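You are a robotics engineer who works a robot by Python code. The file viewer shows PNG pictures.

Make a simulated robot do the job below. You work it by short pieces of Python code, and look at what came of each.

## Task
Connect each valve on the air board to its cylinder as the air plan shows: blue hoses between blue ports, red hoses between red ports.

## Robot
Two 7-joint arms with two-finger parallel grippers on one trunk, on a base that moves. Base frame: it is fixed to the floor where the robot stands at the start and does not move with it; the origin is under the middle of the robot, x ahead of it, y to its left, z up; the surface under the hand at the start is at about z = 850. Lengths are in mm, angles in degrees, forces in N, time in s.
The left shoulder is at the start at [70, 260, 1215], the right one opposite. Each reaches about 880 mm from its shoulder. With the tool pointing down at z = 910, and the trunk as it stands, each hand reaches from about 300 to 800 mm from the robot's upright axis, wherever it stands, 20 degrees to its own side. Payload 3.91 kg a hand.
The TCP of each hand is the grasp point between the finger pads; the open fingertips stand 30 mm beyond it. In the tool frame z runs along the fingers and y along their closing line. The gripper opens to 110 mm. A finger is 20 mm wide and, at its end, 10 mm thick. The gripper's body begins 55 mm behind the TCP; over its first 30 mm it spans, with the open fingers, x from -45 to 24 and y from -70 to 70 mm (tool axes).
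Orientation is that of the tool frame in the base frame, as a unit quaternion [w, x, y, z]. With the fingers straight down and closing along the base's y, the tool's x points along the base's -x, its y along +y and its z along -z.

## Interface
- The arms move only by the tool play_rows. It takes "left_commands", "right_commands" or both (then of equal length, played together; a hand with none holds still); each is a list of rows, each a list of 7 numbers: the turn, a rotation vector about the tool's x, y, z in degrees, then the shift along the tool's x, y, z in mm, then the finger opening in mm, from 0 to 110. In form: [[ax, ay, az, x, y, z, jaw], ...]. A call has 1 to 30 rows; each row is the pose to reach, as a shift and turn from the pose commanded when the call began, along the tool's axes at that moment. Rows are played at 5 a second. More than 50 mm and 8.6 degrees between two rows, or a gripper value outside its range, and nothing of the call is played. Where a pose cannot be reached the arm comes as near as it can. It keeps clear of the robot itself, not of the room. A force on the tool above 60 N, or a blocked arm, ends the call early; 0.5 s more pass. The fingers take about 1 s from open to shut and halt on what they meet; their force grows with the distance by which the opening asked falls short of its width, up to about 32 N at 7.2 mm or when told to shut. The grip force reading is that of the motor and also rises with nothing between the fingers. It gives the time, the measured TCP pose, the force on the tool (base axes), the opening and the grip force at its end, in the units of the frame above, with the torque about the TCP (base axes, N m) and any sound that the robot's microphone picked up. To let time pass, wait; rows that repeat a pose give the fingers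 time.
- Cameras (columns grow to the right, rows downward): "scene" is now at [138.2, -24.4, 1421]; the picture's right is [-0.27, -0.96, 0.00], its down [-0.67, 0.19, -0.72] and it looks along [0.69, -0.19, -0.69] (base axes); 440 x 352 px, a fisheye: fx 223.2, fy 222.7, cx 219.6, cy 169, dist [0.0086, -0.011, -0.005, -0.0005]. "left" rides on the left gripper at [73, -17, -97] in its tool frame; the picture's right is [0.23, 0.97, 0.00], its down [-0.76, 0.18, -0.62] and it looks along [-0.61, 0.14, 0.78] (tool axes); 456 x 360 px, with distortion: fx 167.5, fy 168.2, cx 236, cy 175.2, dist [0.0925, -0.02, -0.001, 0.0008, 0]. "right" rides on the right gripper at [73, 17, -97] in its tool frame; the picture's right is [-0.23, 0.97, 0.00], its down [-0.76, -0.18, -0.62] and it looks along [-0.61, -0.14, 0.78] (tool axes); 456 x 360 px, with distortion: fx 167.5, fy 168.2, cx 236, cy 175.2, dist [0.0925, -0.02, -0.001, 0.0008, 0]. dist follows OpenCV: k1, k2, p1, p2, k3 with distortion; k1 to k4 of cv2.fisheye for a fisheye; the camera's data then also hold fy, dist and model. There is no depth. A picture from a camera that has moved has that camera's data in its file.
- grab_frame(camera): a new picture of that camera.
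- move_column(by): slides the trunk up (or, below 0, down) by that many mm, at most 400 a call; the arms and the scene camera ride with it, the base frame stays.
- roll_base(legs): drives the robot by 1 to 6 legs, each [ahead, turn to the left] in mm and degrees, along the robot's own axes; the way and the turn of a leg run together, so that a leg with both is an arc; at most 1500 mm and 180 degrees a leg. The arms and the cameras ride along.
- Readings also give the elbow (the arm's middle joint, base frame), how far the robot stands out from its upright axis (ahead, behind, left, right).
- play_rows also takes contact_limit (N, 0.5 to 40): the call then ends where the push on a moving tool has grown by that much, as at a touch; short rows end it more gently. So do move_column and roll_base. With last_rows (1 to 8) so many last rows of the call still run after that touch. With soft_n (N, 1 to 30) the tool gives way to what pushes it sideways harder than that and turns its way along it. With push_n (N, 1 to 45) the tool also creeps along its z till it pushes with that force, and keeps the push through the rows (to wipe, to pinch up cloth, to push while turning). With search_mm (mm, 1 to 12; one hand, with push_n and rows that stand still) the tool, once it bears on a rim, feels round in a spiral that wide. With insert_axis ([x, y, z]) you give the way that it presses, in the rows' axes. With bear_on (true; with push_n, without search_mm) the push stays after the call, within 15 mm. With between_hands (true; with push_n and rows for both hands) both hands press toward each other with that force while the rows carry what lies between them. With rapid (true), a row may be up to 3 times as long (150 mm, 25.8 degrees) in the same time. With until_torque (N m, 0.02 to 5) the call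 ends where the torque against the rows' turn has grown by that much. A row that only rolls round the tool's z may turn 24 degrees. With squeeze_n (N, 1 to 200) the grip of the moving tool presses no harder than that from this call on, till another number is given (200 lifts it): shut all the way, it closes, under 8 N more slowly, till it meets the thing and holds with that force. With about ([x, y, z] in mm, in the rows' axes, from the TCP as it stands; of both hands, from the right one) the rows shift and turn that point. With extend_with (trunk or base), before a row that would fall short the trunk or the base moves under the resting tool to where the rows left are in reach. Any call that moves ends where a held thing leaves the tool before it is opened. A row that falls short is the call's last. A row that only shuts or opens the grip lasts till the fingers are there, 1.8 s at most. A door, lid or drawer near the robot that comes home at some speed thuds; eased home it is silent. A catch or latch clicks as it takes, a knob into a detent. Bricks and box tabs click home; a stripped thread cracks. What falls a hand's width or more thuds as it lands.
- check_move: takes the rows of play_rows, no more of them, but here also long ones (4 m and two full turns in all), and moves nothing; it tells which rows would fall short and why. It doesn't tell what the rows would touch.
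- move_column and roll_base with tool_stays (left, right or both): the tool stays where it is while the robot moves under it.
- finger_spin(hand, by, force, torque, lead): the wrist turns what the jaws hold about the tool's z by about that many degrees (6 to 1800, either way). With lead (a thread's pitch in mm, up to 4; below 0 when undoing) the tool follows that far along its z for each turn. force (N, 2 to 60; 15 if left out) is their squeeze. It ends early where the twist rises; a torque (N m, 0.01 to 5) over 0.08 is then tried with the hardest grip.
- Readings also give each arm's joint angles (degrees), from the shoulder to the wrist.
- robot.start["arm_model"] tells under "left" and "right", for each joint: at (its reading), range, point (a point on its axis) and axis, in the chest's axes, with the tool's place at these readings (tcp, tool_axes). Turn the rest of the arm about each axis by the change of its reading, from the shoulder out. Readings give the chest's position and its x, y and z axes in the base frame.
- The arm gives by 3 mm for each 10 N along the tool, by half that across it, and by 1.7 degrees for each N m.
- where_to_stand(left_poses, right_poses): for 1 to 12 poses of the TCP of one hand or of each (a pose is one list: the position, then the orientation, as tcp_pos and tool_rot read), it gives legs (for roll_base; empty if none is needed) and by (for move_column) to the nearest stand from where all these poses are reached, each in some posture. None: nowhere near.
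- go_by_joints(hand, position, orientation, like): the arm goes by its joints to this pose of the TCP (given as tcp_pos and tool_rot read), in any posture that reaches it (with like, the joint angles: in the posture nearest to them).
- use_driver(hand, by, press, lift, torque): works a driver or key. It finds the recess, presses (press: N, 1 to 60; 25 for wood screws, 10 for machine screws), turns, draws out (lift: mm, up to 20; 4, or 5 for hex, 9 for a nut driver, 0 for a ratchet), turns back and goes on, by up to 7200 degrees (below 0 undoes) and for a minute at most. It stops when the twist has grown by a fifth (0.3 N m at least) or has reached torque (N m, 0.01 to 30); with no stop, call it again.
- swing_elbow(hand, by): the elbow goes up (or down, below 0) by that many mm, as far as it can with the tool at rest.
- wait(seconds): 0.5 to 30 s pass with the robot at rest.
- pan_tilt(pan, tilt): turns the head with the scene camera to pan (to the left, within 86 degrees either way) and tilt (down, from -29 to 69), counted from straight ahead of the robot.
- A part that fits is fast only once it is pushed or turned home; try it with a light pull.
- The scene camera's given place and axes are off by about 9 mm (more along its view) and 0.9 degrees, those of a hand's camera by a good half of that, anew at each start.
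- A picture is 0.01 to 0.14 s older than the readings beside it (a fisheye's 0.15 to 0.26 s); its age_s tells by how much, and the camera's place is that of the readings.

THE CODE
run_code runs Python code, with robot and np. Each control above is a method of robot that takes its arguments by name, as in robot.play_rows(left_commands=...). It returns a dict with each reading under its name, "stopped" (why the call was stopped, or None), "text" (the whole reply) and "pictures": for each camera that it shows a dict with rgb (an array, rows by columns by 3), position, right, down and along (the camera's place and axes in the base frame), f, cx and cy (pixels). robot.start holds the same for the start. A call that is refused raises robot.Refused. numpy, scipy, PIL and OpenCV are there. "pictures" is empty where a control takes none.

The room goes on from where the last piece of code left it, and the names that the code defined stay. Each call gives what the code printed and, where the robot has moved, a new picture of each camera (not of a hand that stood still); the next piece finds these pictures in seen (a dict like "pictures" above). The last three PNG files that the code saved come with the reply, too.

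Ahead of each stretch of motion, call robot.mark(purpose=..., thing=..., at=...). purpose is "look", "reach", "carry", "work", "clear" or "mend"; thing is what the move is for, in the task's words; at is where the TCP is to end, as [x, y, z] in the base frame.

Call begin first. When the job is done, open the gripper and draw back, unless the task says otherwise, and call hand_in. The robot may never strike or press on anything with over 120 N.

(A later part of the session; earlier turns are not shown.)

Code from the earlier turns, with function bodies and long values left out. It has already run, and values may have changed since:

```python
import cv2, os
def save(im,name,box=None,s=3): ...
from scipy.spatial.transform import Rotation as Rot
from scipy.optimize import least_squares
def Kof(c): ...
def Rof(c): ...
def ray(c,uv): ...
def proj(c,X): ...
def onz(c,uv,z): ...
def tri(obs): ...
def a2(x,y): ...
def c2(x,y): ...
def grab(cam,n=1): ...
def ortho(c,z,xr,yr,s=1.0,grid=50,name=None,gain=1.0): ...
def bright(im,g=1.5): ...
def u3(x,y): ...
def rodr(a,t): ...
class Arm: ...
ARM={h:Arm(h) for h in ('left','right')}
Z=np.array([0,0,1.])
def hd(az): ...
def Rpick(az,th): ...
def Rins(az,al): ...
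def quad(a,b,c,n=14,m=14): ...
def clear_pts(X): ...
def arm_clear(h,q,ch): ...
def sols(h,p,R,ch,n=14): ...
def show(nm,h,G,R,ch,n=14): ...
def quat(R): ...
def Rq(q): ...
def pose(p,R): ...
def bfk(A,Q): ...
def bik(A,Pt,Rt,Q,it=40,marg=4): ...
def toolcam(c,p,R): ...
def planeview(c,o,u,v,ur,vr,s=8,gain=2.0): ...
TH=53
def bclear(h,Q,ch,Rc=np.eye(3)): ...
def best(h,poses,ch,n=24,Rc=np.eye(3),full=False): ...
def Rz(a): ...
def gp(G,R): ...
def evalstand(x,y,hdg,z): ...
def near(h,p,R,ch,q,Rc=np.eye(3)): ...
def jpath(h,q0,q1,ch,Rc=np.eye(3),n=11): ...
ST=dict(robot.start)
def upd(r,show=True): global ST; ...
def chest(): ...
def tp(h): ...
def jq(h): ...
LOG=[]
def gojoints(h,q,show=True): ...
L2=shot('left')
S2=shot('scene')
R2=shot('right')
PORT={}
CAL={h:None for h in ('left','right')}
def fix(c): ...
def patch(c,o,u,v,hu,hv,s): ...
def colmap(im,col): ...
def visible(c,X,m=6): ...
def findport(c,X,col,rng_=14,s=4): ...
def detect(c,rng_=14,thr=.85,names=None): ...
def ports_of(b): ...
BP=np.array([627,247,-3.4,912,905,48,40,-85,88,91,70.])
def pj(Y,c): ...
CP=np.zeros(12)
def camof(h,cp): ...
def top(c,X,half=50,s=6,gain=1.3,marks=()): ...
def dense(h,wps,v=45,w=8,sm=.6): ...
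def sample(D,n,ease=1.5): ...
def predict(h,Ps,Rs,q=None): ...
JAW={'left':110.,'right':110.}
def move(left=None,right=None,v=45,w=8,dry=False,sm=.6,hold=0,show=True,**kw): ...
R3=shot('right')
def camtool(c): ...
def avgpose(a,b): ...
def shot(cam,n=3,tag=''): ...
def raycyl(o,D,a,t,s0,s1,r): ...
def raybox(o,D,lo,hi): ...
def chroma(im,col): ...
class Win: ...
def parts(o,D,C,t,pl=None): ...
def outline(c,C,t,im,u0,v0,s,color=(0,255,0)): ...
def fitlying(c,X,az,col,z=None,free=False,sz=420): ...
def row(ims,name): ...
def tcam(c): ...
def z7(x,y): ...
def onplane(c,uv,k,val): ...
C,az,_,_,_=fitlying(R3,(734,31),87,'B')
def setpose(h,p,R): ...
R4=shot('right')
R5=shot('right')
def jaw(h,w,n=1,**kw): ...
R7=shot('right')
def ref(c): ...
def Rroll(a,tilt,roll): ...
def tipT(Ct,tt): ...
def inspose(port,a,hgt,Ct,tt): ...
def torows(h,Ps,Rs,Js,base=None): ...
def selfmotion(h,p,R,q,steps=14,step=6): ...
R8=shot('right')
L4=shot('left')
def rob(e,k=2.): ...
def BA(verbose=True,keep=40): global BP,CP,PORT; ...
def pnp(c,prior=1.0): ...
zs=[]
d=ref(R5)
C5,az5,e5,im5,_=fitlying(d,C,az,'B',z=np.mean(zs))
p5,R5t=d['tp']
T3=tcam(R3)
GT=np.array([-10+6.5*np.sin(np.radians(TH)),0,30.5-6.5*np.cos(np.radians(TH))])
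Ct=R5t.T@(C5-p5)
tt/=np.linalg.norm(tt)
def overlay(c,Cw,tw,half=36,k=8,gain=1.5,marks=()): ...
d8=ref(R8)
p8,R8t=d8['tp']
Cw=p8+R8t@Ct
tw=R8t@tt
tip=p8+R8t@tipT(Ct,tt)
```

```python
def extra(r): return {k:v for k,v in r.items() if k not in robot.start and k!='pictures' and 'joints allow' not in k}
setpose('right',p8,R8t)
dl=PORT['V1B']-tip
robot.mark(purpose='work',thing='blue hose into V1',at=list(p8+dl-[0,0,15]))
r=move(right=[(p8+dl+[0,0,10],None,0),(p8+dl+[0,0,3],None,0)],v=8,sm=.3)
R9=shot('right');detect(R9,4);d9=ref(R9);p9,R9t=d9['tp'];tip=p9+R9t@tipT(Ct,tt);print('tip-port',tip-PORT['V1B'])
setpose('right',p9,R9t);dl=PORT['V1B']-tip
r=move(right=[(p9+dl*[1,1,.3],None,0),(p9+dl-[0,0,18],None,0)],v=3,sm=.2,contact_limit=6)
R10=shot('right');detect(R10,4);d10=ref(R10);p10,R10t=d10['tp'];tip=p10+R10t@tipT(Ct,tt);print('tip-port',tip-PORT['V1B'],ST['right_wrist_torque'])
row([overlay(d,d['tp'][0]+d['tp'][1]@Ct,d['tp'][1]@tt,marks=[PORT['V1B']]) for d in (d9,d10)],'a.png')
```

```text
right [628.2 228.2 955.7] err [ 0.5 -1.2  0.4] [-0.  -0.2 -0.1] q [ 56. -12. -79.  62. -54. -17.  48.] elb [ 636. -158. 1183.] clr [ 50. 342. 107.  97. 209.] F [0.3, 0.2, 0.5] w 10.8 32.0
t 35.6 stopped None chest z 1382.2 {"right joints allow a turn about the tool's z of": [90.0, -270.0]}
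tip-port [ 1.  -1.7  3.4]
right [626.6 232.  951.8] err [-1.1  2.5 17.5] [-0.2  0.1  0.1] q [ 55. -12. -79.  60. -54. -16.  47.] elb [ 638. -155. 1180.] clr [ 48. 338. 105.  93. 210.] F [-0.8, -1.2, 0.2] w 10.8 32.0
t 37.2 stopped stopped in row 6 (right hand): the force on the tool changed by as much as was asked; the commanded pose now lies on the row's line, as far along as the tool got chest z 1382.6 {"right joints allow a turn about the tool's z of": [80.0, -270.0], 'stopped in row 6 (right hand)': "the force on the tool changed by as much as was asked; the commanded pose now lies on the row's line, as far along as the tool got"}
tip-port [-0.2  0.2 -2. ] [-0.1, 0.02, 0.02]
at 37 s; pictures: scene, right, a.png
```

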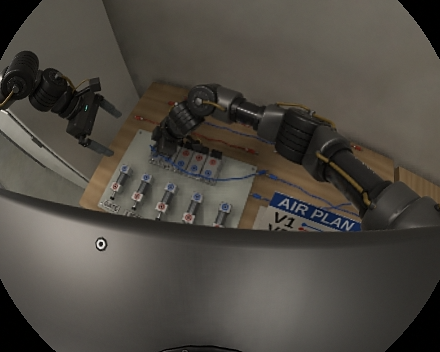

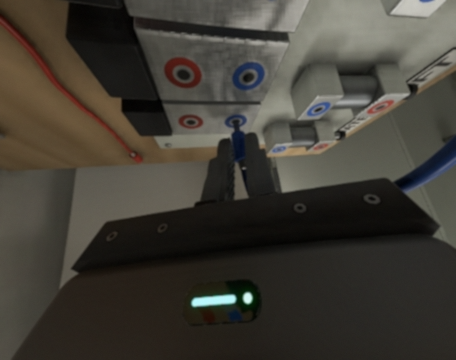

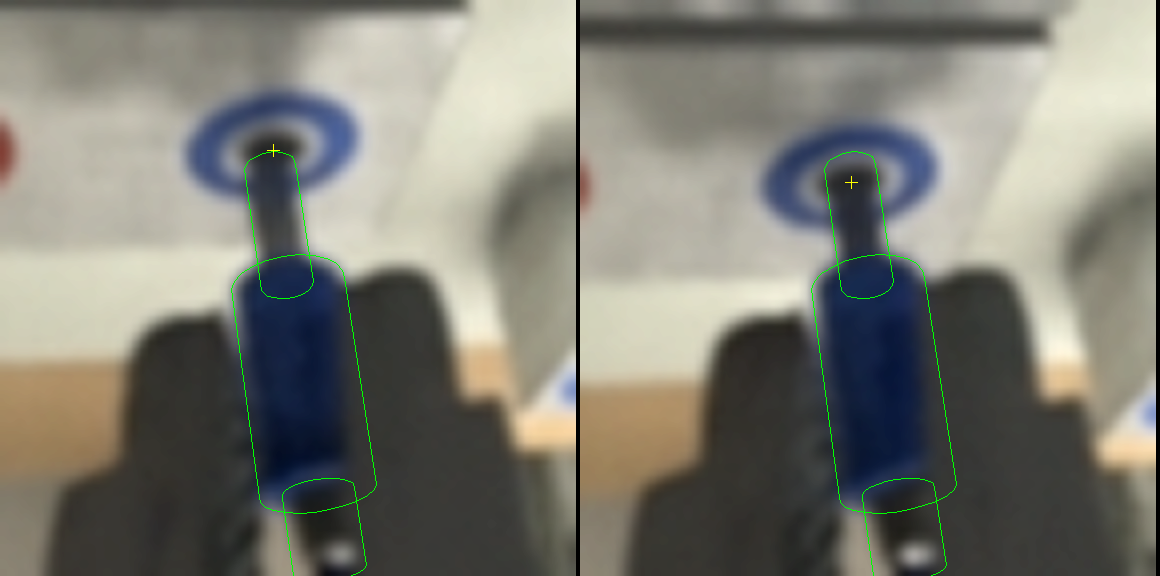

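```python
ax=R10t.T@np.array([0,0,-1.])
r=upd(robot.play_rows(right_commands=[[0,0,0,0,0,0,0]]*3,push_n=20,search_mm=3,insert_axis=[float(a) for a in ax]),False)
print(extra(r),r['stopped'],r['time_s'],r['right_wrist_force'],r['right_wrist_torque'],r['right_gripper_width'])
R11=shot('right');detect(R11,4);d11=ref(R11);p11,R11t=d11['tp'];tip=p11+R11t@tipT(Ct,tt);print('tip-port',tip-PORT['V1B'])
row([overlay(d,d['tp'][0]+d['tp'][1]@Ct,d['tp'][1]@tt,marks=[PORT['V1B']]) for d in (d11,)],'a.png')
```

```text
{'left_mean force': [-0.09, -0.06, 0.02], 'right_mean force': [-0.16, -2.33, 7.92], 'the right tool went since the first touch': [0.4, -2.5, -14.0], 'heard': 'snap', 'stopped in row 3 (right hand)': 'it sank and bears again, or is held from two sides; the commanded pose is now the measured one'} stopped in row 3 (right hand): it sank and bears again, or is held from two sides; the commanded pose is now the measured one 40.3 [-3.0, -2.5, 3.3] [-0.14, 0.12, 0.06] 10.8
tip-port [ -0.2   1.2 -14.3]
at 40 s; pictures: scene, right, a.png
```

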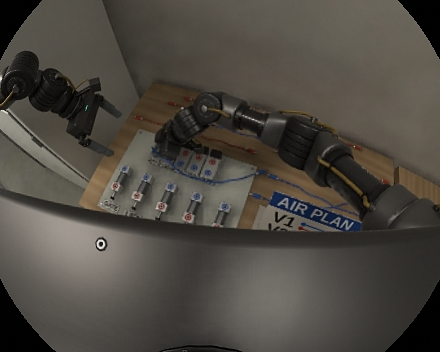

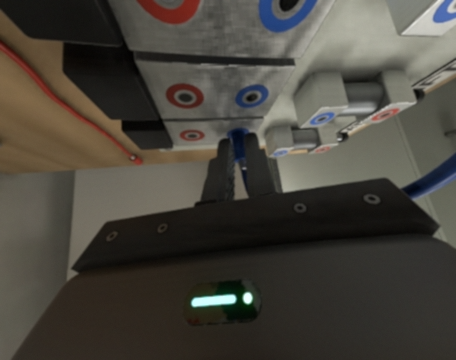

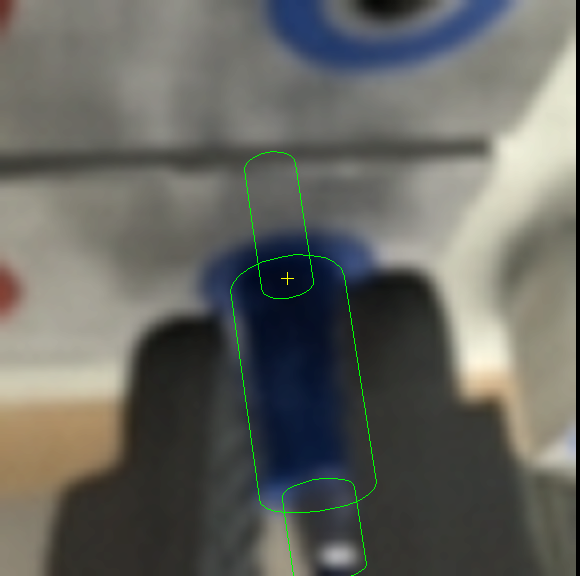

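```python
def relrows(h,ds,j):
    R=tp(h)[1];return [[0,0,0,*map(float,R.T@np.array(d,float)),j] for d in ds]
robot.mark(purpose='work',thing='blue hose in V1, light pull',at=list(p11))
r=upd(robot.play_rows(right_commands=relrows('right',[(0,0,1),(0,0,2),(0,0,2.8),(0,0,2.8),(0,0,2.8)],0)),False)
print(extra(r),r['stopped'],r['time_s'],r['right_wrist_force'],r['right_wrist_torque'],r['right_gripper_width'])
R12=shot('right');detect(R12,4);d=ref(R12);p,R=d['tp'];print('tip-port',p+R@tipT(Ct,tt)-PORT['V1B'])
row([overlay(d,p+R@Ct,R@tt,marks=[PORT['V1B']])],'a.png')
```

```text
{'left_mean force': [-0.24, -0.45, 0.25], 'right_mean force': [-0.56, -2.34, -1.82]} None 41.4 [-1.1, -1.2, -2.1] [-0.14, 0.01, 0.06] 10.8
tip-port [ -0.2   1.2 -14.3]
at 41 s; pictures: scene, a.png
```

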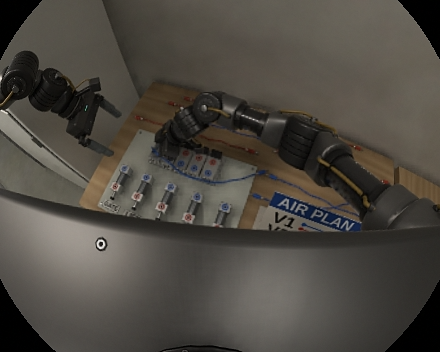

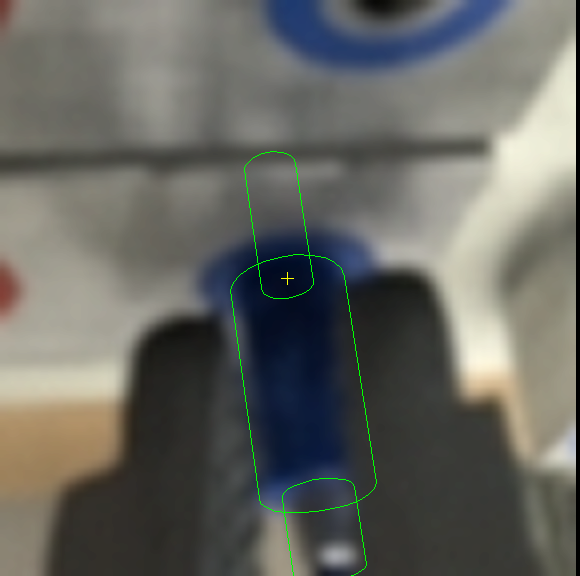

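```python
r=upd(robot.play_rows(right_commands=relrows('right',[(0,0,1.5),(0,0,1.5),(0,0,1.5)],0)),False);print(extra(r),r['right_wrist_force'])
R12=shot('right');detect(R12,4);d=ref(R12);p,R=d['tp'];print('tip-port',p+R@tipT(Ct,tt)-PORT['V1B'])
PARKR=(np.array([760,-230,1100.]),Rpick(92,TH))
wp=[(p-R[:,2]*45,R,24),(p-R[:,2]*75+[35,-10,15],Rroll(107,39,168),24),((745,60,1080),Rroll(100,47,100),26),(PARKR[0],PARKR[1],26)]
move(right=wp,dry=True)
```

```text
{'left_mean force': [-0.06, -0.2, 0.04], 'right_mean force': [-0.49, -1.16, -7.76]} [-0.5, -1.6, -8.4]
tip-port [ -0.2   1.1 -14.3]
pred right 24 rows ok True minclr [ 48. 357. 110.  90.  85.] q [  71.   66.  -88.  111.  -35.   19. -123.] elb [ 604. -611. 1324.] jmarg [99. 15. 59. 31. 26. 96. 49.]
every row is in reach
at 42 s; pictures: scene
```

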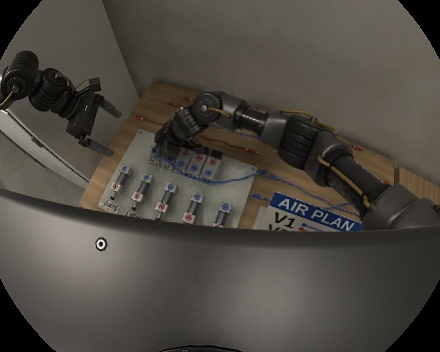

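```python
robot.mark(purpose='clear',thing='blue hose in V1',at=list(PARKR[0]))
r=upd(robot.play_rows(right_commands=relrows('right',[(0,0,-2.5)],0)+relrows('right',[(0,0,-2.5)],24)*2),False);JAW['right']=24;print(r['right_gripper_width'],r['right_wrist_force'])
r=move(right=wp)
def look(name='b.png',box=(100,60,420,235),k=4):
    global SC
    SC=shot('scene',4);save(bright(SC['rgb'],1.5),name,box,k)
look();L5=shot('left');save(bright(L5['rgb'],1.5),'c.png',(60,0,400,200),4)
R13=shot('right');save(bright(R13['rgb'],1.3),'a.png',(60,0,400,220),4)
```

```text
23.8 [0.0, 0.4, 0.4]
right [ 756.6 -230.3 1103.7] err [-3.4 -0.3  3.7] [-0.3 -0.3 -0.3] q [  70.   66.  -86.  112.  -36.   18. -123.] elb [ 603. -614. 1324.] clr [148. 815. 292. 300.  95.] F [-0.5, 0.2, -0.2] w 25.8 0.1
t 48.4 stopped None chest z 1384.3 {"right joints allow a turn about the tool's z of": [300.0, -50.0]}
at 48 s; pictures: scene, right, b.png, c.png, a.png
```

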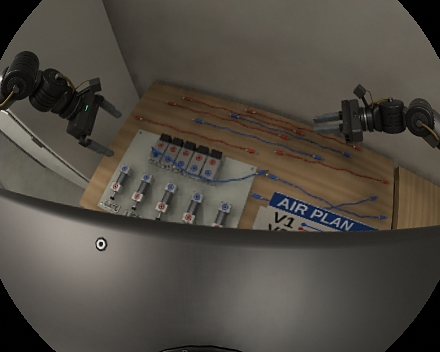

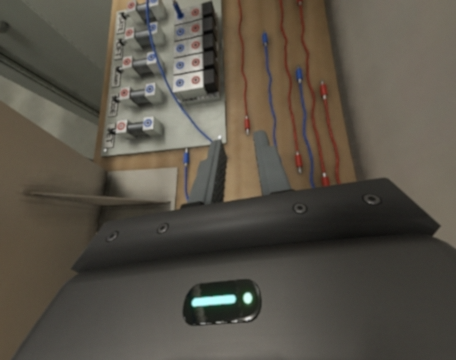

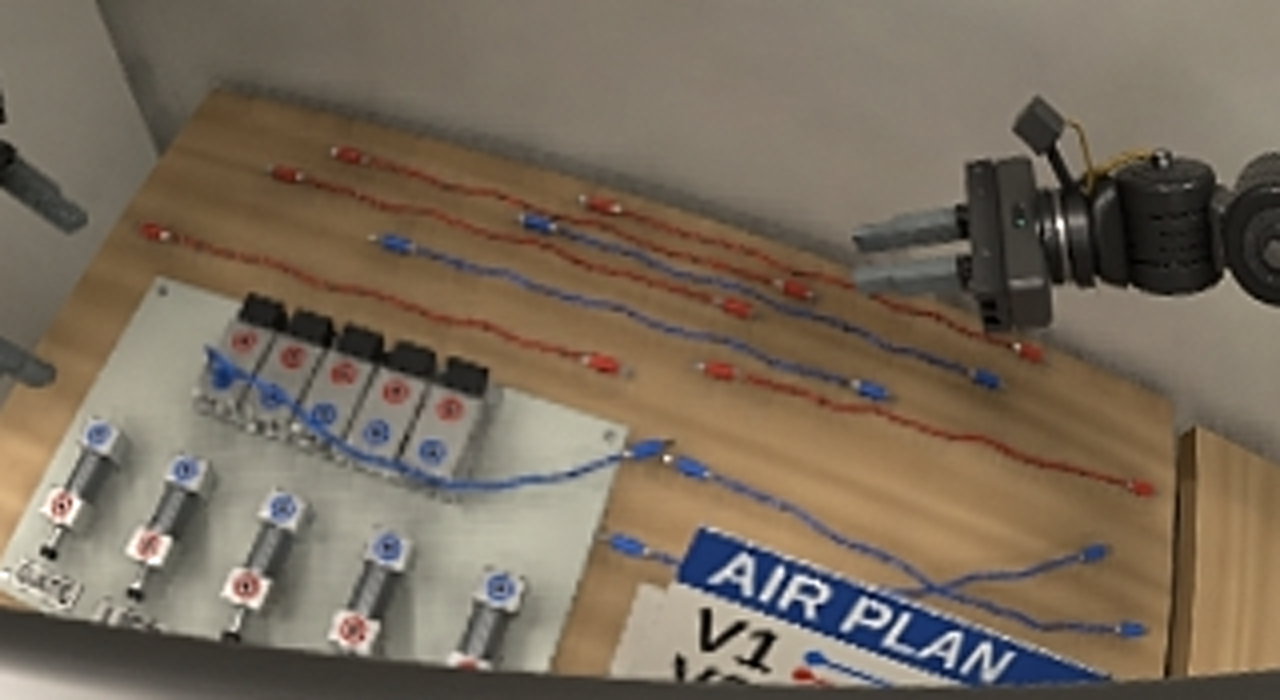

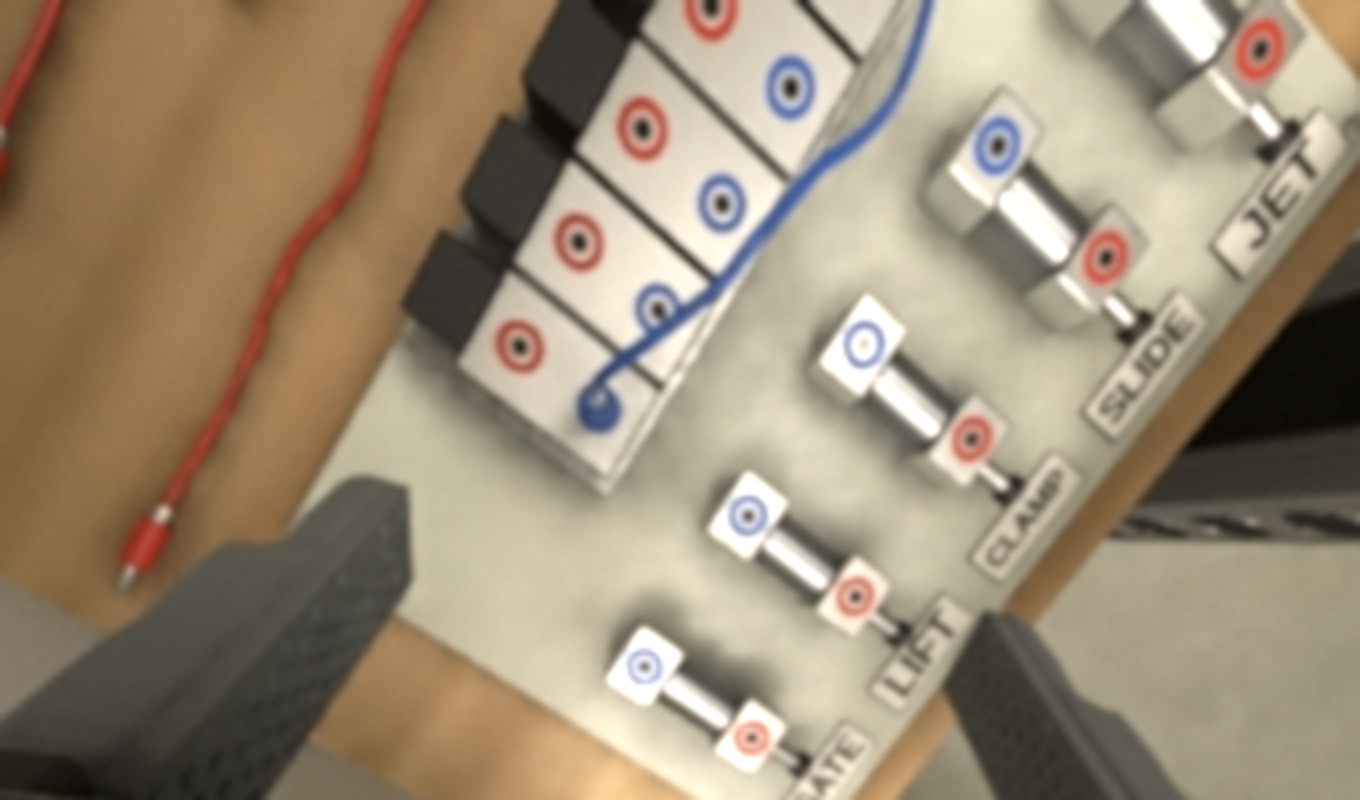

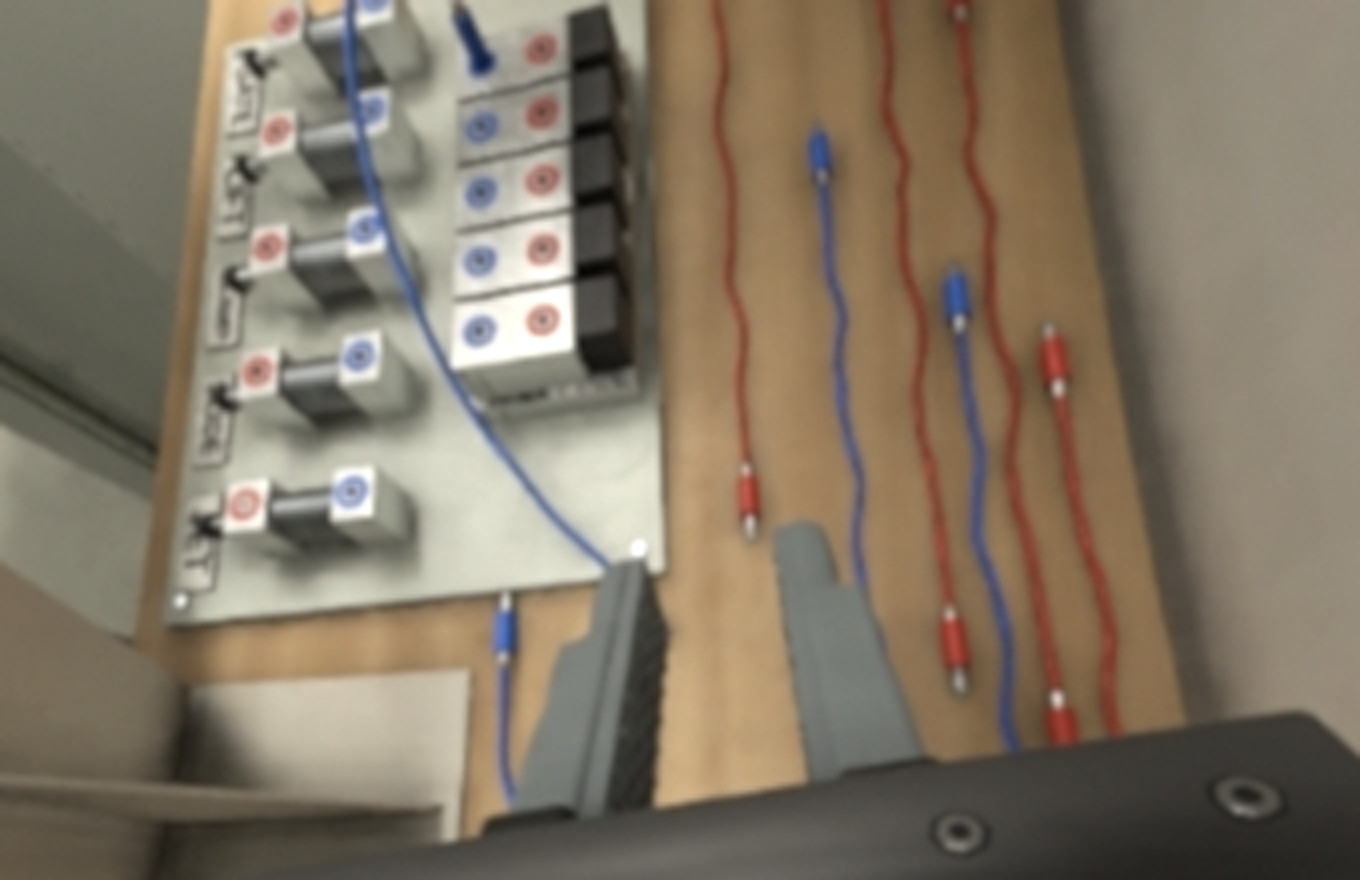

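```python
def scenecal(c,prior=None):
    d=dict(c)
    if 'SCAL' in globals():
        d['position']=c['position']+SCAL[:3];M=Rot.from_rotvec(np.radians(SCAL[3:])).as_matrix()@Rof(c);d['right'],d['down'],d['along']=M.T
    det={}
    for k,X in PORT.items():
        r=findport(d,X,k[-1],6 if 'SCAL' in globals() else 18)
        if r and r[1]>.8: det[k]=r[0]
    def cam(v):
        e=dict(d);e['position']=d['position']+v[:3];M=Rot.from_rotvec(np.radians(v[3:])).as_matrix()@Rof(d);e['right'],e['down'],e['along']=M.T;return e
    if len(det)<3: return d,np.zeros(6),0
    X=np.array([PORT[k] for k in det]);U=np.array(list(det.values()))
    sg=np.array(prior or [1,1,1,.15,.15,.15])
    s=least_squares(lambda v:np.r_[rob((proj(cam(v),X)-U).ravel()/.15),v/sg],np.zeros(6),diff_step=None,x_scale=sg)
    return cam(s.x),s.x,len(det)
d,v,n=scenecal(S2,[9,9,9,1,1,1]);print(v.round(2).tolist(),n);SCAL=v
def look(name='b.png',box=(100,60,420,235),k=4):
    global SC
    SC,v,n=scenecal(shot('scene',4));save(bright(SC['rgb'],1.5),name,box,k)
look()
def dirv(az,pit): return hd(az)*np.cos(np.radians(pit))+Z*np.sin(np.radians(pit))
def fit3d(views,X,az,col,pit=0,zprior=(856,30),pprior=(0,25),it=9,occl=None):
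    Ws=[]
    for c in views:
        f=fix(c);dist=np.linalg.norm(X-f['position']);W=Win(f,X,max(14,44*f['f']/dist*1.1),ss=3 if dist>200 else 2);W.m=chroma(W.im,col);W.o=f['position'];Ws.append(W)
    v=np.array([*X,az,pit],float);st=np.array([.6,.6,.6,2.5,2.5])
    def basis(W,v,sg):
        d=parts(W.o,W.D,v[:3],dirv(v[3],v[4]));k=d.argmin(0);hit=np.isfinite(d.min(0))
        return np.c_[W.down(hit&(k==0),sg).ravel(),W.down(hit&(k==3),sg).ravel(),W.down(hit&((k==1)|(k==2)),sg).ravel()]
    for n in range(it):
        H=np.zeros((5,5));g=np.zeros(5);errs=[];bl=[3.,2.,1.2][n] if n<3 else 0
        for W in Ws:
            pxs=np.linalg.norm(v[:3]-W.o)/W.c['f'];b_=bl/max(1,pxs*.7);sg=np.hypot(.75,b_);m=(cv2.GaussianBlur(W.m,(0,0),b_) if b_ else W.m).ravel()
            w=W.down(np.isfinite(raycyl(W.o,W.D,v[:3],dirv(v[3],v[4]),-29,30+bl,10.5+pxs+1.5*bl))).ravel()
            B=basis(W,v,sg);A=np.c_[B,np.ones(len(w))];co=np.linalg.lstsq(A*w[:,None],m*w,rcond=None)[0];rs=(m-A@co)*w
            s2=(rs@rs)/(w@w);w2=w/np.sqrt(1+(rs/(2*np.sqrt(s2)))**2);rs=(m-A@co)*w2
            J=np.array([((basis(W,v+np.eye(5)[k]*st[k],sg)-basis(W,v-np.eye(5)[k]*st[k],sg))@co[:3])*w2/(2*st[k]) for k in range(5)]).T
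            H+=J.T@J/s2/12;g+=J.T@rs/s2/12;errs.append(round(float(np.sqrt(s2)/abs(co[0])),3))
        H[2,2]+=1/zprior[1]**2;g[2]+=(zprior[0]-v[2])/zprior[1]**2;H[4,4]+=1/pprior[1]**2;g[4]+=(pprior[0]-v[4])/pprior[1]**2
        dv=np.linalg.solve(H+np.diag([.01,.01,.01,.001,.001]),g);v+=np.clip(dv,-np.array([4,4,4,12,12]),[4,4,4,12,12])
    ims=[]
    for W in Ws:
        k=400/W.im.shape[0];im=bright(cv2.resize(W.im,None,fx=k,fy=k,interpolation=cv2.INTER_CUBIC),1.4);outline(W.c,v[:3],dirv(v[3],v[4]),im,W.u0,W.v0,k);ims.append(im)
    print('plug',v.round(1),'sd',np.sqrt(np.diag(np.linalg.inv(H))).round(1),'fit',errs)
    return v,ims
def s4(x,y): return (100+(x+.5)/4-.5,60+(y+.5)/4-.5)
X=onz(SC,s4(648,450),860);print(X,onz(SC,s4(600,463),862))
v,ims=fit3d([SC],X,-60,'B',zprior=(860,1),pprior=(0,2));row(ims,'a.png')
```

```text
[6.55, -6.21, -2.74, -0.06, 0.19, -0.04] 14
[ 681.4 -112.1  860. ] [656.9 -75.  862. ]
plug [ 681.3 -109.8  860.   -58.2   -0.2] sd [0.8 0.7 1.  2.7 2. ] fit [0.087]
at 48 s; pictures: b.png, a.png
```

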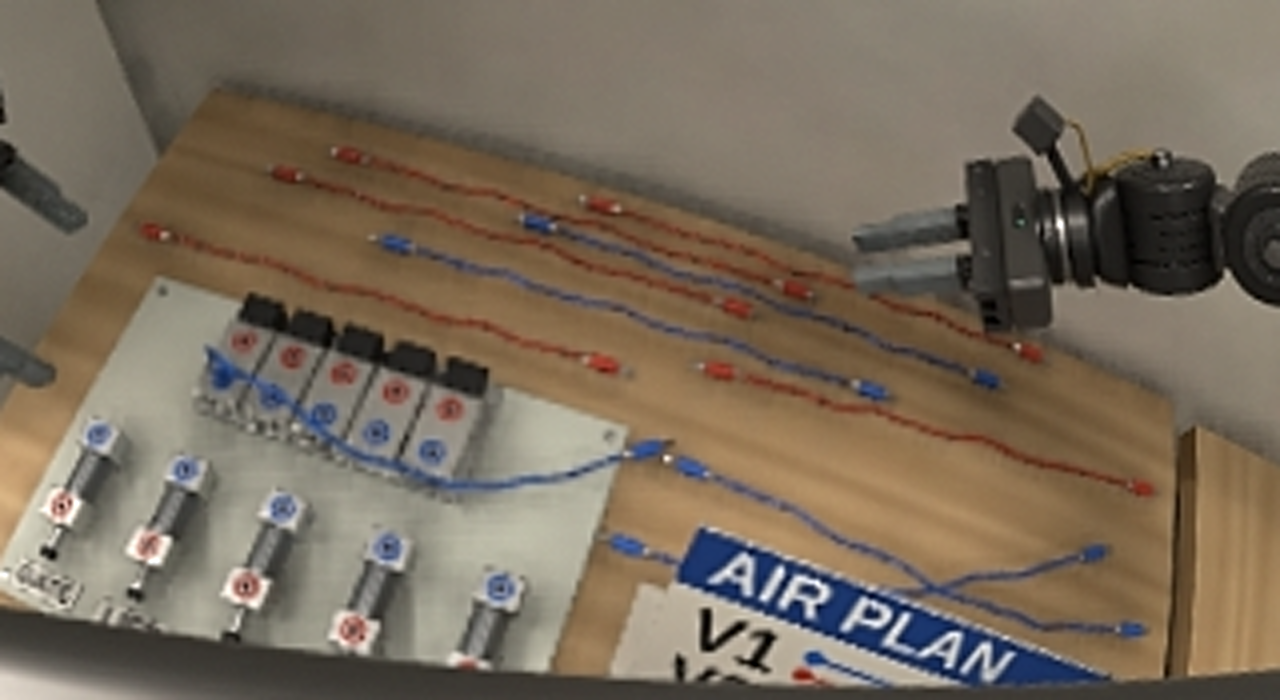

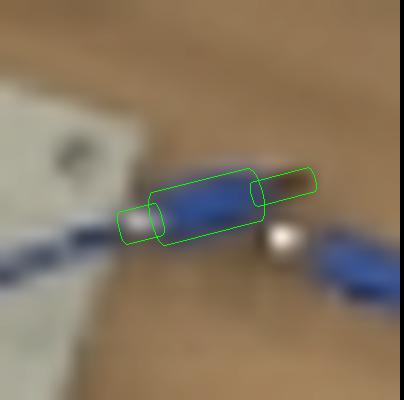

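```python
def grasp_pose(C,az,pit=0,th=None,back=4.3):
    th=th or TH;R=Rpick(az,th);t=dirv(az,pit)
    G=np.array([-10+6.5*np.sin(np.radians(th)),0,30.5-6.5*np.cos(np.radians(th))])
    return C-back*t-R@G,R
pg,Rg=grasp_pose(v[:3],v[3])
mid=pg+[-30,75,150]
move(left=[(mid,Rg,50),(pg+[0,0,50],Rg,34),(pg,Rg,24)],dry=True)
robot.mark(purpose='reach',thing='blue hose, free end',at=list(pg))
r=move(left=[(mid,Rg,60)])
La=shot('left');print(len(detect(La,5)))
r=move(left=[(pg+[0,0,50],Rg,36)])
Lb=shot('left');print(len(detect(Lb,5)))
v,ims=fit3d([ref(La),ref(Lb),SC],v[:3],v[3],'B');row(ims,'a.png')
```

```text
pred left 13 rows ok True minclr [117.  16. 131. -16. 246.] q [  37.   16.  -87.   89.  -12.  -24. -136.] elb [ 461.  304. 1088.] jmarg [91. 39. 60. 10. 17. 80. 36.]
every row is in reach
left [ 642.2  -17.  1026.2] err [ 2.8 -1.4 -3.7] [ 0.  -0.1 -0.1] q [  48.   31.  -81.  120.  -30.  -35. -114.] elb [ 471.  402. 1159.] clr [125. 108. 169. 119. 278.] F [0.1, 0.3, 0.3] w 60.1 0.0
t 50.7 stopped None chest z 1384.2 {"left joints allow a turn about the tool's z of": [60.0, -290.0]}
0
left [667.8 -87.1 932.5] err [-1.6  3.5  2.6] [0.1 0.  0.2] q [  41.   18.  -86.   99.  -17.  -30. -129.] elb [ 474.  322. 1107.] clr [125. 188. 148.  37. 248.] F [-0.2, 0.3, 0.8] w 36.2 0.1
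t 52.2 stopped None chest z 1383.9 {"left joints allow a turn about the tool's z of": [80.0, -250.0]}
0
plug [ 682.8 -110.3  857.2  -54.8   -7.1] sd [0.2 0.2 0.5 0.5 1.6] fit [0.108, 0.102, 0.089]
at 52 s; pictures: scene, left, a.png
```

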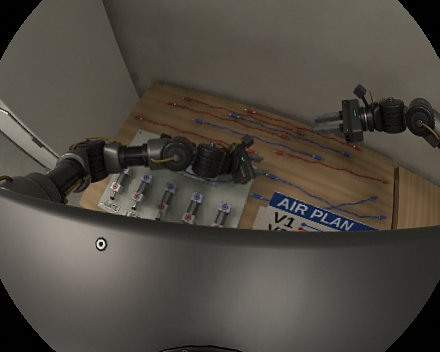

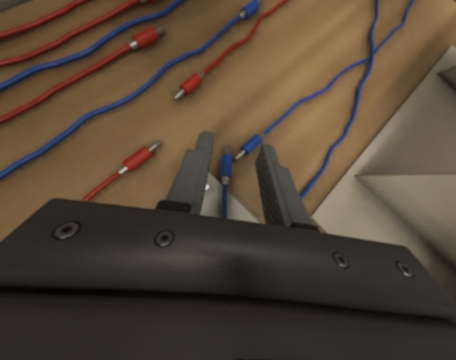

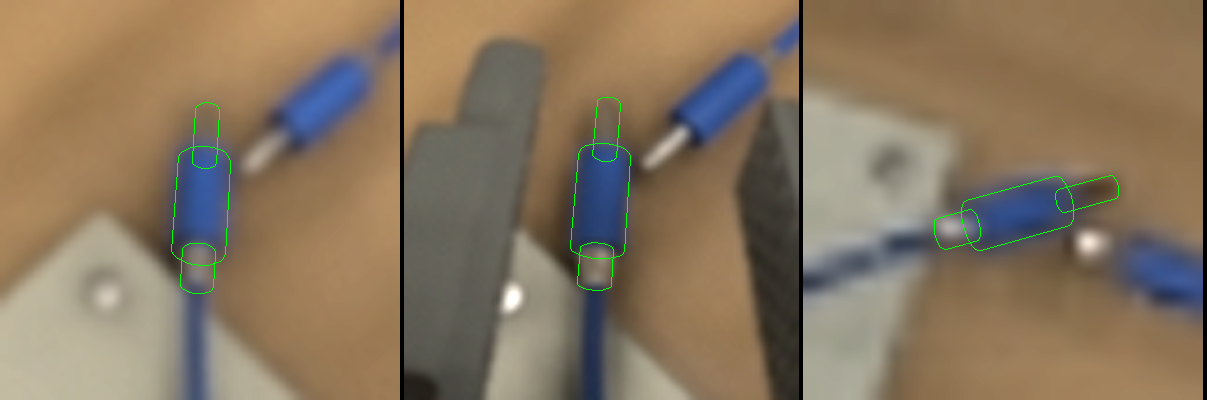

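```python
def foot(c,pg,Rg,w,half=40,s=7,z=853):
    X=pg+Rg@np.array([-10,0,30.5]);X[2]=z;im=bright(patch(fix(c),X,(0,-1,0),(-1,0,0),half,half,s),1.3)
    for sg in (-1,1):
        for pts,col in (([(-10,30.5),(-10,22),(-3,30.5)],(0,255,0)),):
            Pn=np.array([pg+Rg@np.array([a,sg*y,b]) for a,b in pts for y in (w/2,w/2+10)])
            uv=np.c_[(X[1]-Pn[:,1]+half)*s,(X[0]-Pn[:,0]+half)*s];cv2.polylines(im,[cv2.convexHull(uv.round().astype(np.int32))],True,col,1)
        a=pg+Rg@np.array([-10,sg*w/2,30.5]);b=pg+Rg@np.array([-10,sg*(w/2+10),30.5])
        cv2.line(im,(int((X[1]-a[1]+half)*s),int((X[0]-a[0]+half)*s)),(int((X[1]-b[1]+half)*s),int((X[0]-b[0]+half)*s)),(255,255,0),2)
    return im
pg,Rg=grasp_pose(v[:3],v[3],v[4],th=50)
row([foot(c,pg,Rg,20) for c in (La,Lb)],'a.png')
print(pg,(pg+Rg@np.array([-10,0,30.5])))
print('board corner',tri([(fix(ref(L2)),u3(692,154)),(fix(ref(R13)),(60+(664+.5)/4-.5,(572+.5)/4-.5)),(SC,s4(627,426))]))
```

```text
[670.6 -93.  878.5] [ 680.3 -106.8  851.2]
board corner (array([698. , -91.3, 857.8]), [array([-0.1,  0.2]), array([ 0.2, -0.7]), array([0.4, 0.4])])
at 52 s; pictures: a.png
```

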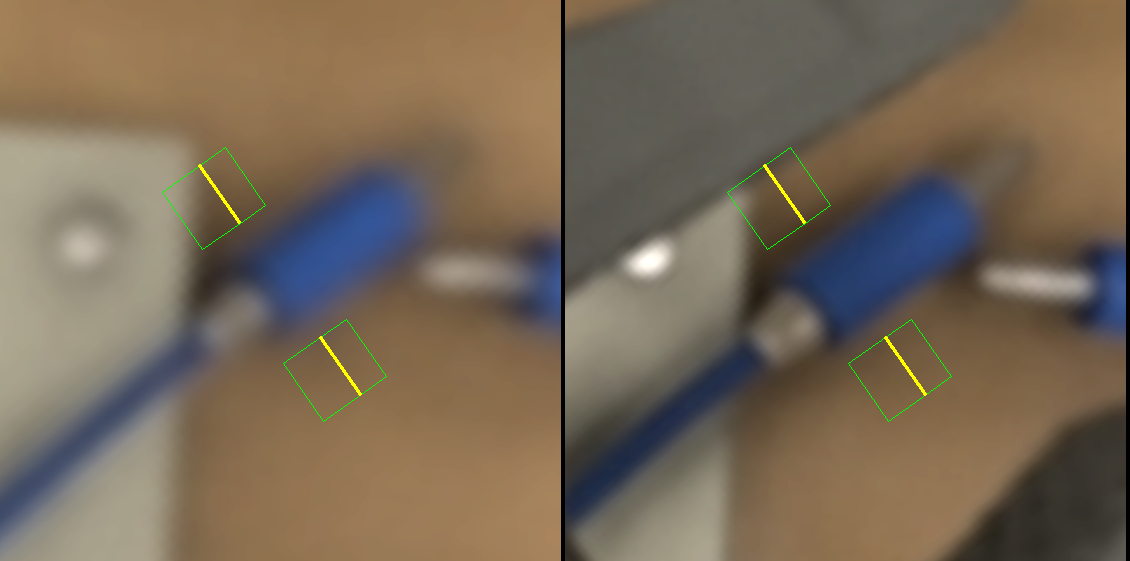

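```python
pg,Rg=grasp_pose(v[:3],v[3],v[4],th=47,back=3.5);pg=pg+1.2*hd(v[3]-90)
setpose('left',*ref(Lb)['tp'])
robot.mark(purpose='reach',thing='blue hose, free end',at=list(pg))
r=move(left=[(pg+[0,0,25],Rg,19),(pg+[0,0,9],Rg,19)],v=20,sm=.3)
Lc=shot('left');setpose('left',*Lc['tp'])
v2,ims=fit3d([ref(La),ref(Lb),Lc],v[:3],v[3],'B',v[4],it=6);row(ims+[foot(Lc,pg,Rg,19,30,6)],'a.png')
p,R=Lc['tp'];print('tool',p,pg,'plug in tool after descent',R.T@(v2[:3]-(p-[0,0,9])))
```

```text
left [671.2 -98.3 889.6] err [ 0.3 -2.8  1.3] [-0.1 -0.2 -0.4] q [  40.   14.  -87.   92.  -18.  -33. -128.] elb [ 478.  290. 1097.] clr [131. 217. 128.   8. 246.] F [-0.3, -1.0, -0.6] w 19.2 0.1
t 53.3 stopped None chest z 1383.9 {"left joints allow a turn about the tool's z of": [90.0, -180.0]}
plug [ 682.9 -111.   855.8  -54.7   -4.7] sd [0.1 0.2 0.5 0.4 1.6] fit [0.112, 0.099, 0.189]
tool [671.1 -98.3 889.4] [670.9 -95.5 879.3] plug in tool after descent [-6.4 -2.5 29.3]
at 53 s; pictures: scene, left, a.png
```

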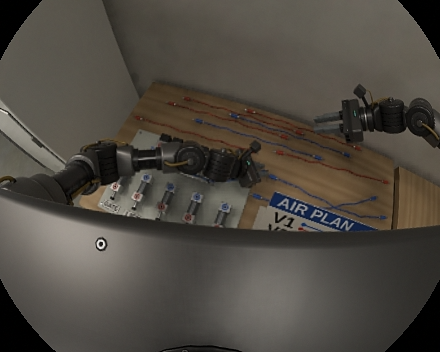

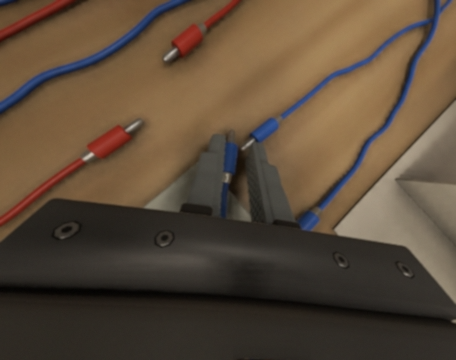

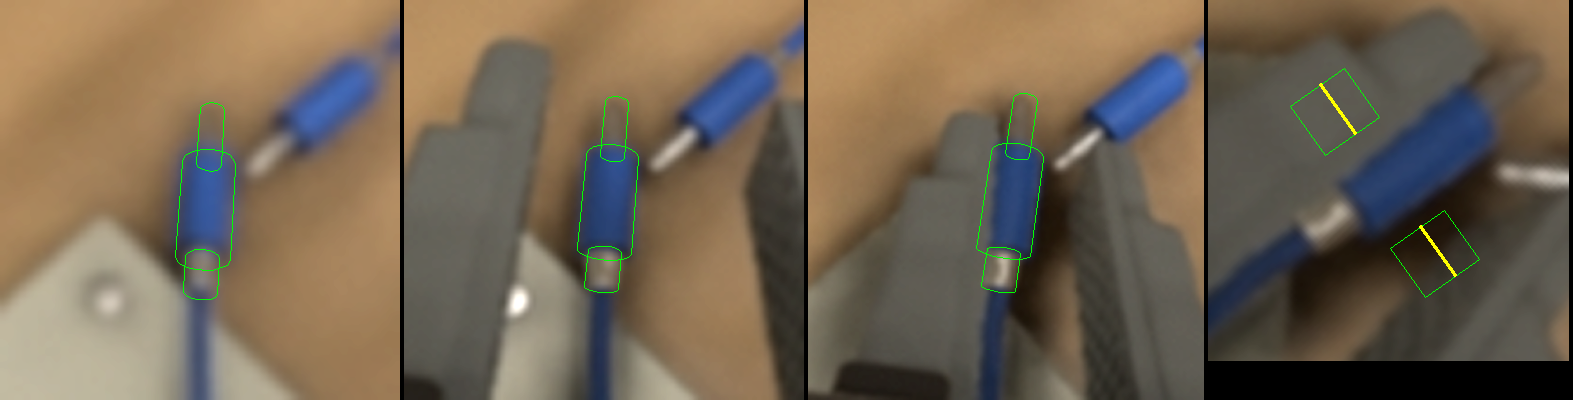

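```python
r=upd(robot.wait(seconds=0.5),False);print(r['left_tcp_pos'],r['right_tcp_pos'],r['time_s'])
Lc=shot('left');print(Lc['tp'][0])
```

```text
[671.3, -98.1, 889.6] [756.4, -230.4, 1103.6] 53.8
[671.3 -98.1 889.5]
at 54 s; pictures: scene
```

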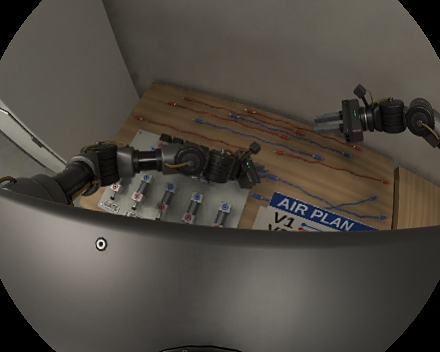

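```python
setpose('left',*Lc['tp'])
r=move(left=[(pg+[0,0,5],Rg,19),(pg+[0,0,-1],Rg,19)],v=3,sm=.3,contact_limit=3)
Ld=shot('left');p,R=Ld['tp'];print('plug in tool',R.T@(v[:3]-p))
jaw('left',0)
Le=shot('left')
row([overlay(c,v[:3],dirv(v[3],v[4])) for c in (Ld,Le)],'a.png')
```

```text
left [670.1 -94.9 879.6] err [-0.8  0.6  1.3] [-0.1  0.3  0.2] q [  39.   14.  -87.   90.  -17.  -32. -129.] elb [ 473.  291. 1090.] clr [134. 218. 127.  -1. 247.] F [0.9, 0.6, -0.2] w 19.2 0.1
t 55.8 stopped stopped in row 6 (left hand): the force on the tool changed by as much as was asked; the commanded pose now lies on the row's line, as far along as the tool got chest z 1383.8 {"left joints allow a turn about the tool's z of": [80.0, -180.0], 'stopped in row 6 (left hand)': "the force on the tool changed by as much as was asked; the commanded pose now lies on the row's line, as far along as the tool got"}
plug in tool [-3.4 -2.7 30.1]
left jaw 11.0 31.9 F [0.2, 0.1, 0.4] None
at 56 s; pictures: scene, left, a.png
```

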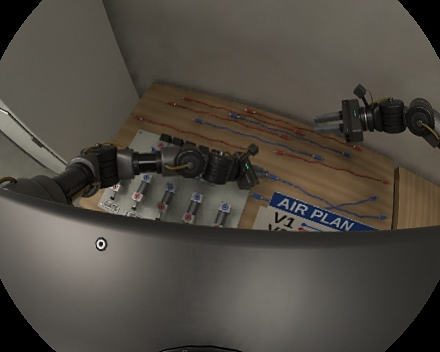

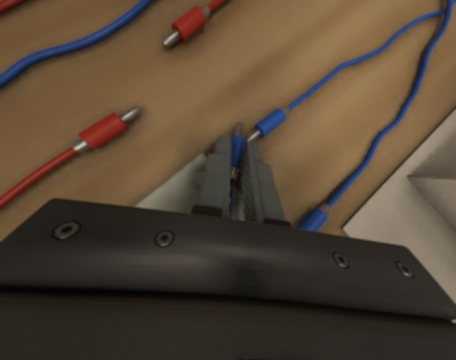

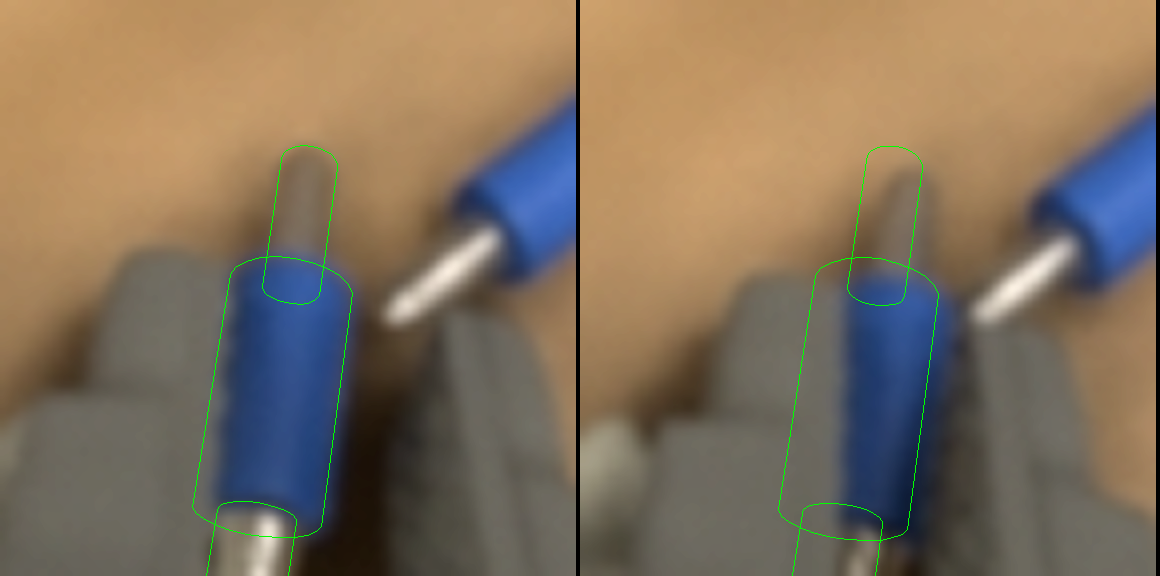

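```python
row([bright(cv2.resize(c['rgb'][110:200,195:285],None,fx=5,fy=5,interpolation=cv2.INTER_CUBIC),1.5) for c in (Lc,Ld,Le)],'a.png')
p,R=Le['tp'];CtL=R.T@(v[:3]-p);ttL=R.T@dirv(v[3],v[4]);CtL[1]=0;ttL[1]=0;ttL/=np.linalg.norm(ttL);print(CtL,ttL.round(3).tolist())
def carrywp(h,port,a,Ct,tt,via=None,hgt=18,lift=70,zc=1010):
    sg=1 if h=='right' else -1;p,R=tp(h);az0=np.degrees(np.arctan2(R[1,2],R[0,2]));th0=np.degrees(np.arccos(-R[2,2]))
    p1,R1=inspose(port,a,hgt,Ct,tt);al=np.degrees(np.arccos(-R1[2,2]));da=(a-az0+180)%360-180
    if via is None: via=[np.r_[(p+(p1-p)*u)[:2],zc] for u in (.3,.68)]
    RR=lambda u,ro: Rroll(az0+da*u,th0+(al-th0)*u,sg*ro)
    return [(p+[0,0,30],R,0),(via[0],RR(.25,45),0),(via[1],RR(.65,110),0),(p1+[0,0,32],RR(1,170),0),(p1,R1,0)]
def survey(h,wp,n=26,every=3):
    ch,Rc=chest();Ps,Rs,Js=sample(dense(h,wp),n);Qs=selfmotion(h,*tp(h),jq(h));i0=int(np.argmin(np.abs(Qs-jq(h)).sum(1)))
    for q in Qs[i0::every]:
        Q,ok,c,e=predict(h,Ps,Rs,q);c0,e0=bclear(h,q[None],ch,Rc)
        print('  elb z',e0[0][2].round(),'->',ok.all(),Q[-1].round(),e[-1].round(),c.min(0).round(),np.minimum(Q-ARM[h].rg[:,0],ARM[h].rg[:,1]-Q).min(0).round())
for a in (-70,-90,-105):
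    print(a);survey('left',carrywp('left','CLAMPB',a,CtL,ttL),every=4)
```

```text
[-1.6  0.  30.3] [0.587, 0.0, 0.809]
-70
  elb z 1093.0 -> True [ 33.  56. -65. 127. -51. -20.  52.] [ 327.  508. 1196.] [104.  67. 132.  15. 250.] [99. 38. 61. 12. 26. 74. 46.]
  elb z 1132.0 -> True [ 48.  59. -88. 127. -38. -19.  53.] [ 356.  521. 1236.] [104.  38. 145.  15. 250.] [114.  37.  44.  12.  41.  76.  57.]
  elb z 1175.0 -> True [  64.   57. -110.  127.  -26.  -19.   54.] [ 389.  524. 1273.] [104.  19. 145.  15. 250.] [102.  33.  28.  12.  54.  77.  68.]
  elb z 1217.0 -> True [  78.   52. -132.  127.  -13.  -18.   56.] [ 430.  515. 1312.] [104.   7. 145.  15. 250.] [87. 26. 13. 12. 68. 78. 80.]
-90
  elb z 1093.0 -> True [ 40.  52. -66. 119. -62.  -7.  39.] [ 366.  497. 1197.] [108.  55. 132.  14. 249.] [106.  38.  61.  18.  19.  76.  46.]
  elb z 1132.0 -> True [ 54.  54. -88. 120. -49.  -5.  41.] [ 392.  510. 1242.] [108.  30. 152.  14. 249.] [111.  36.  44.  18.  33.  79.  57.]
  elb z 1175.0 -> True [  69.   53. -110.  120.  -36.   -4.   43.] [ 422.  512. 1284.] [108.  13. 163.  14. 249.] [97. 33. 28. 18. 46. 81. 68.]
  elb z 1217.0 -> True [  83.   48. -132.  121.  -21.   -3.   45.] [ 461.  500. 1328.] [108.   9. 165.  14. 249.] [83. 26. 13. 18. 61. 81. 80.]
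-105
  elb z 1093.0 -> True [ 45.  47. -68. 113. -71.   0.  27.] [ 402.  482. 1198.] [111.  47. 132.  13. 249.] [106.  38.  61.  23.  12.  78.  46.]
  elb z 1132.0 -> True [ 59.  49. -89. 114. -57.   3.  30.] [ 426.  495. 1244.] [111.  25. 152.  13. 249.] [108.  36.  44.  23.  26.  80.  57.]
  elb z 1175.0 -> True [  72.   48. -110.  115.  -43.    6.   33.] [ 454.  495. 1290.] [111.  15. 163.  13. 249.] [94. 33. 28. 22. 40. 82. 68.]
  elb z 1217.0 -> True [  85.   43. -132.  116.  -27.    7.   36.] [ 490.  481. 1337.] [111.  26. 165.  13. 249.] [81. 26. 13. 22. 56. 82. 80.]
at 56 s; pictures: a.png
```

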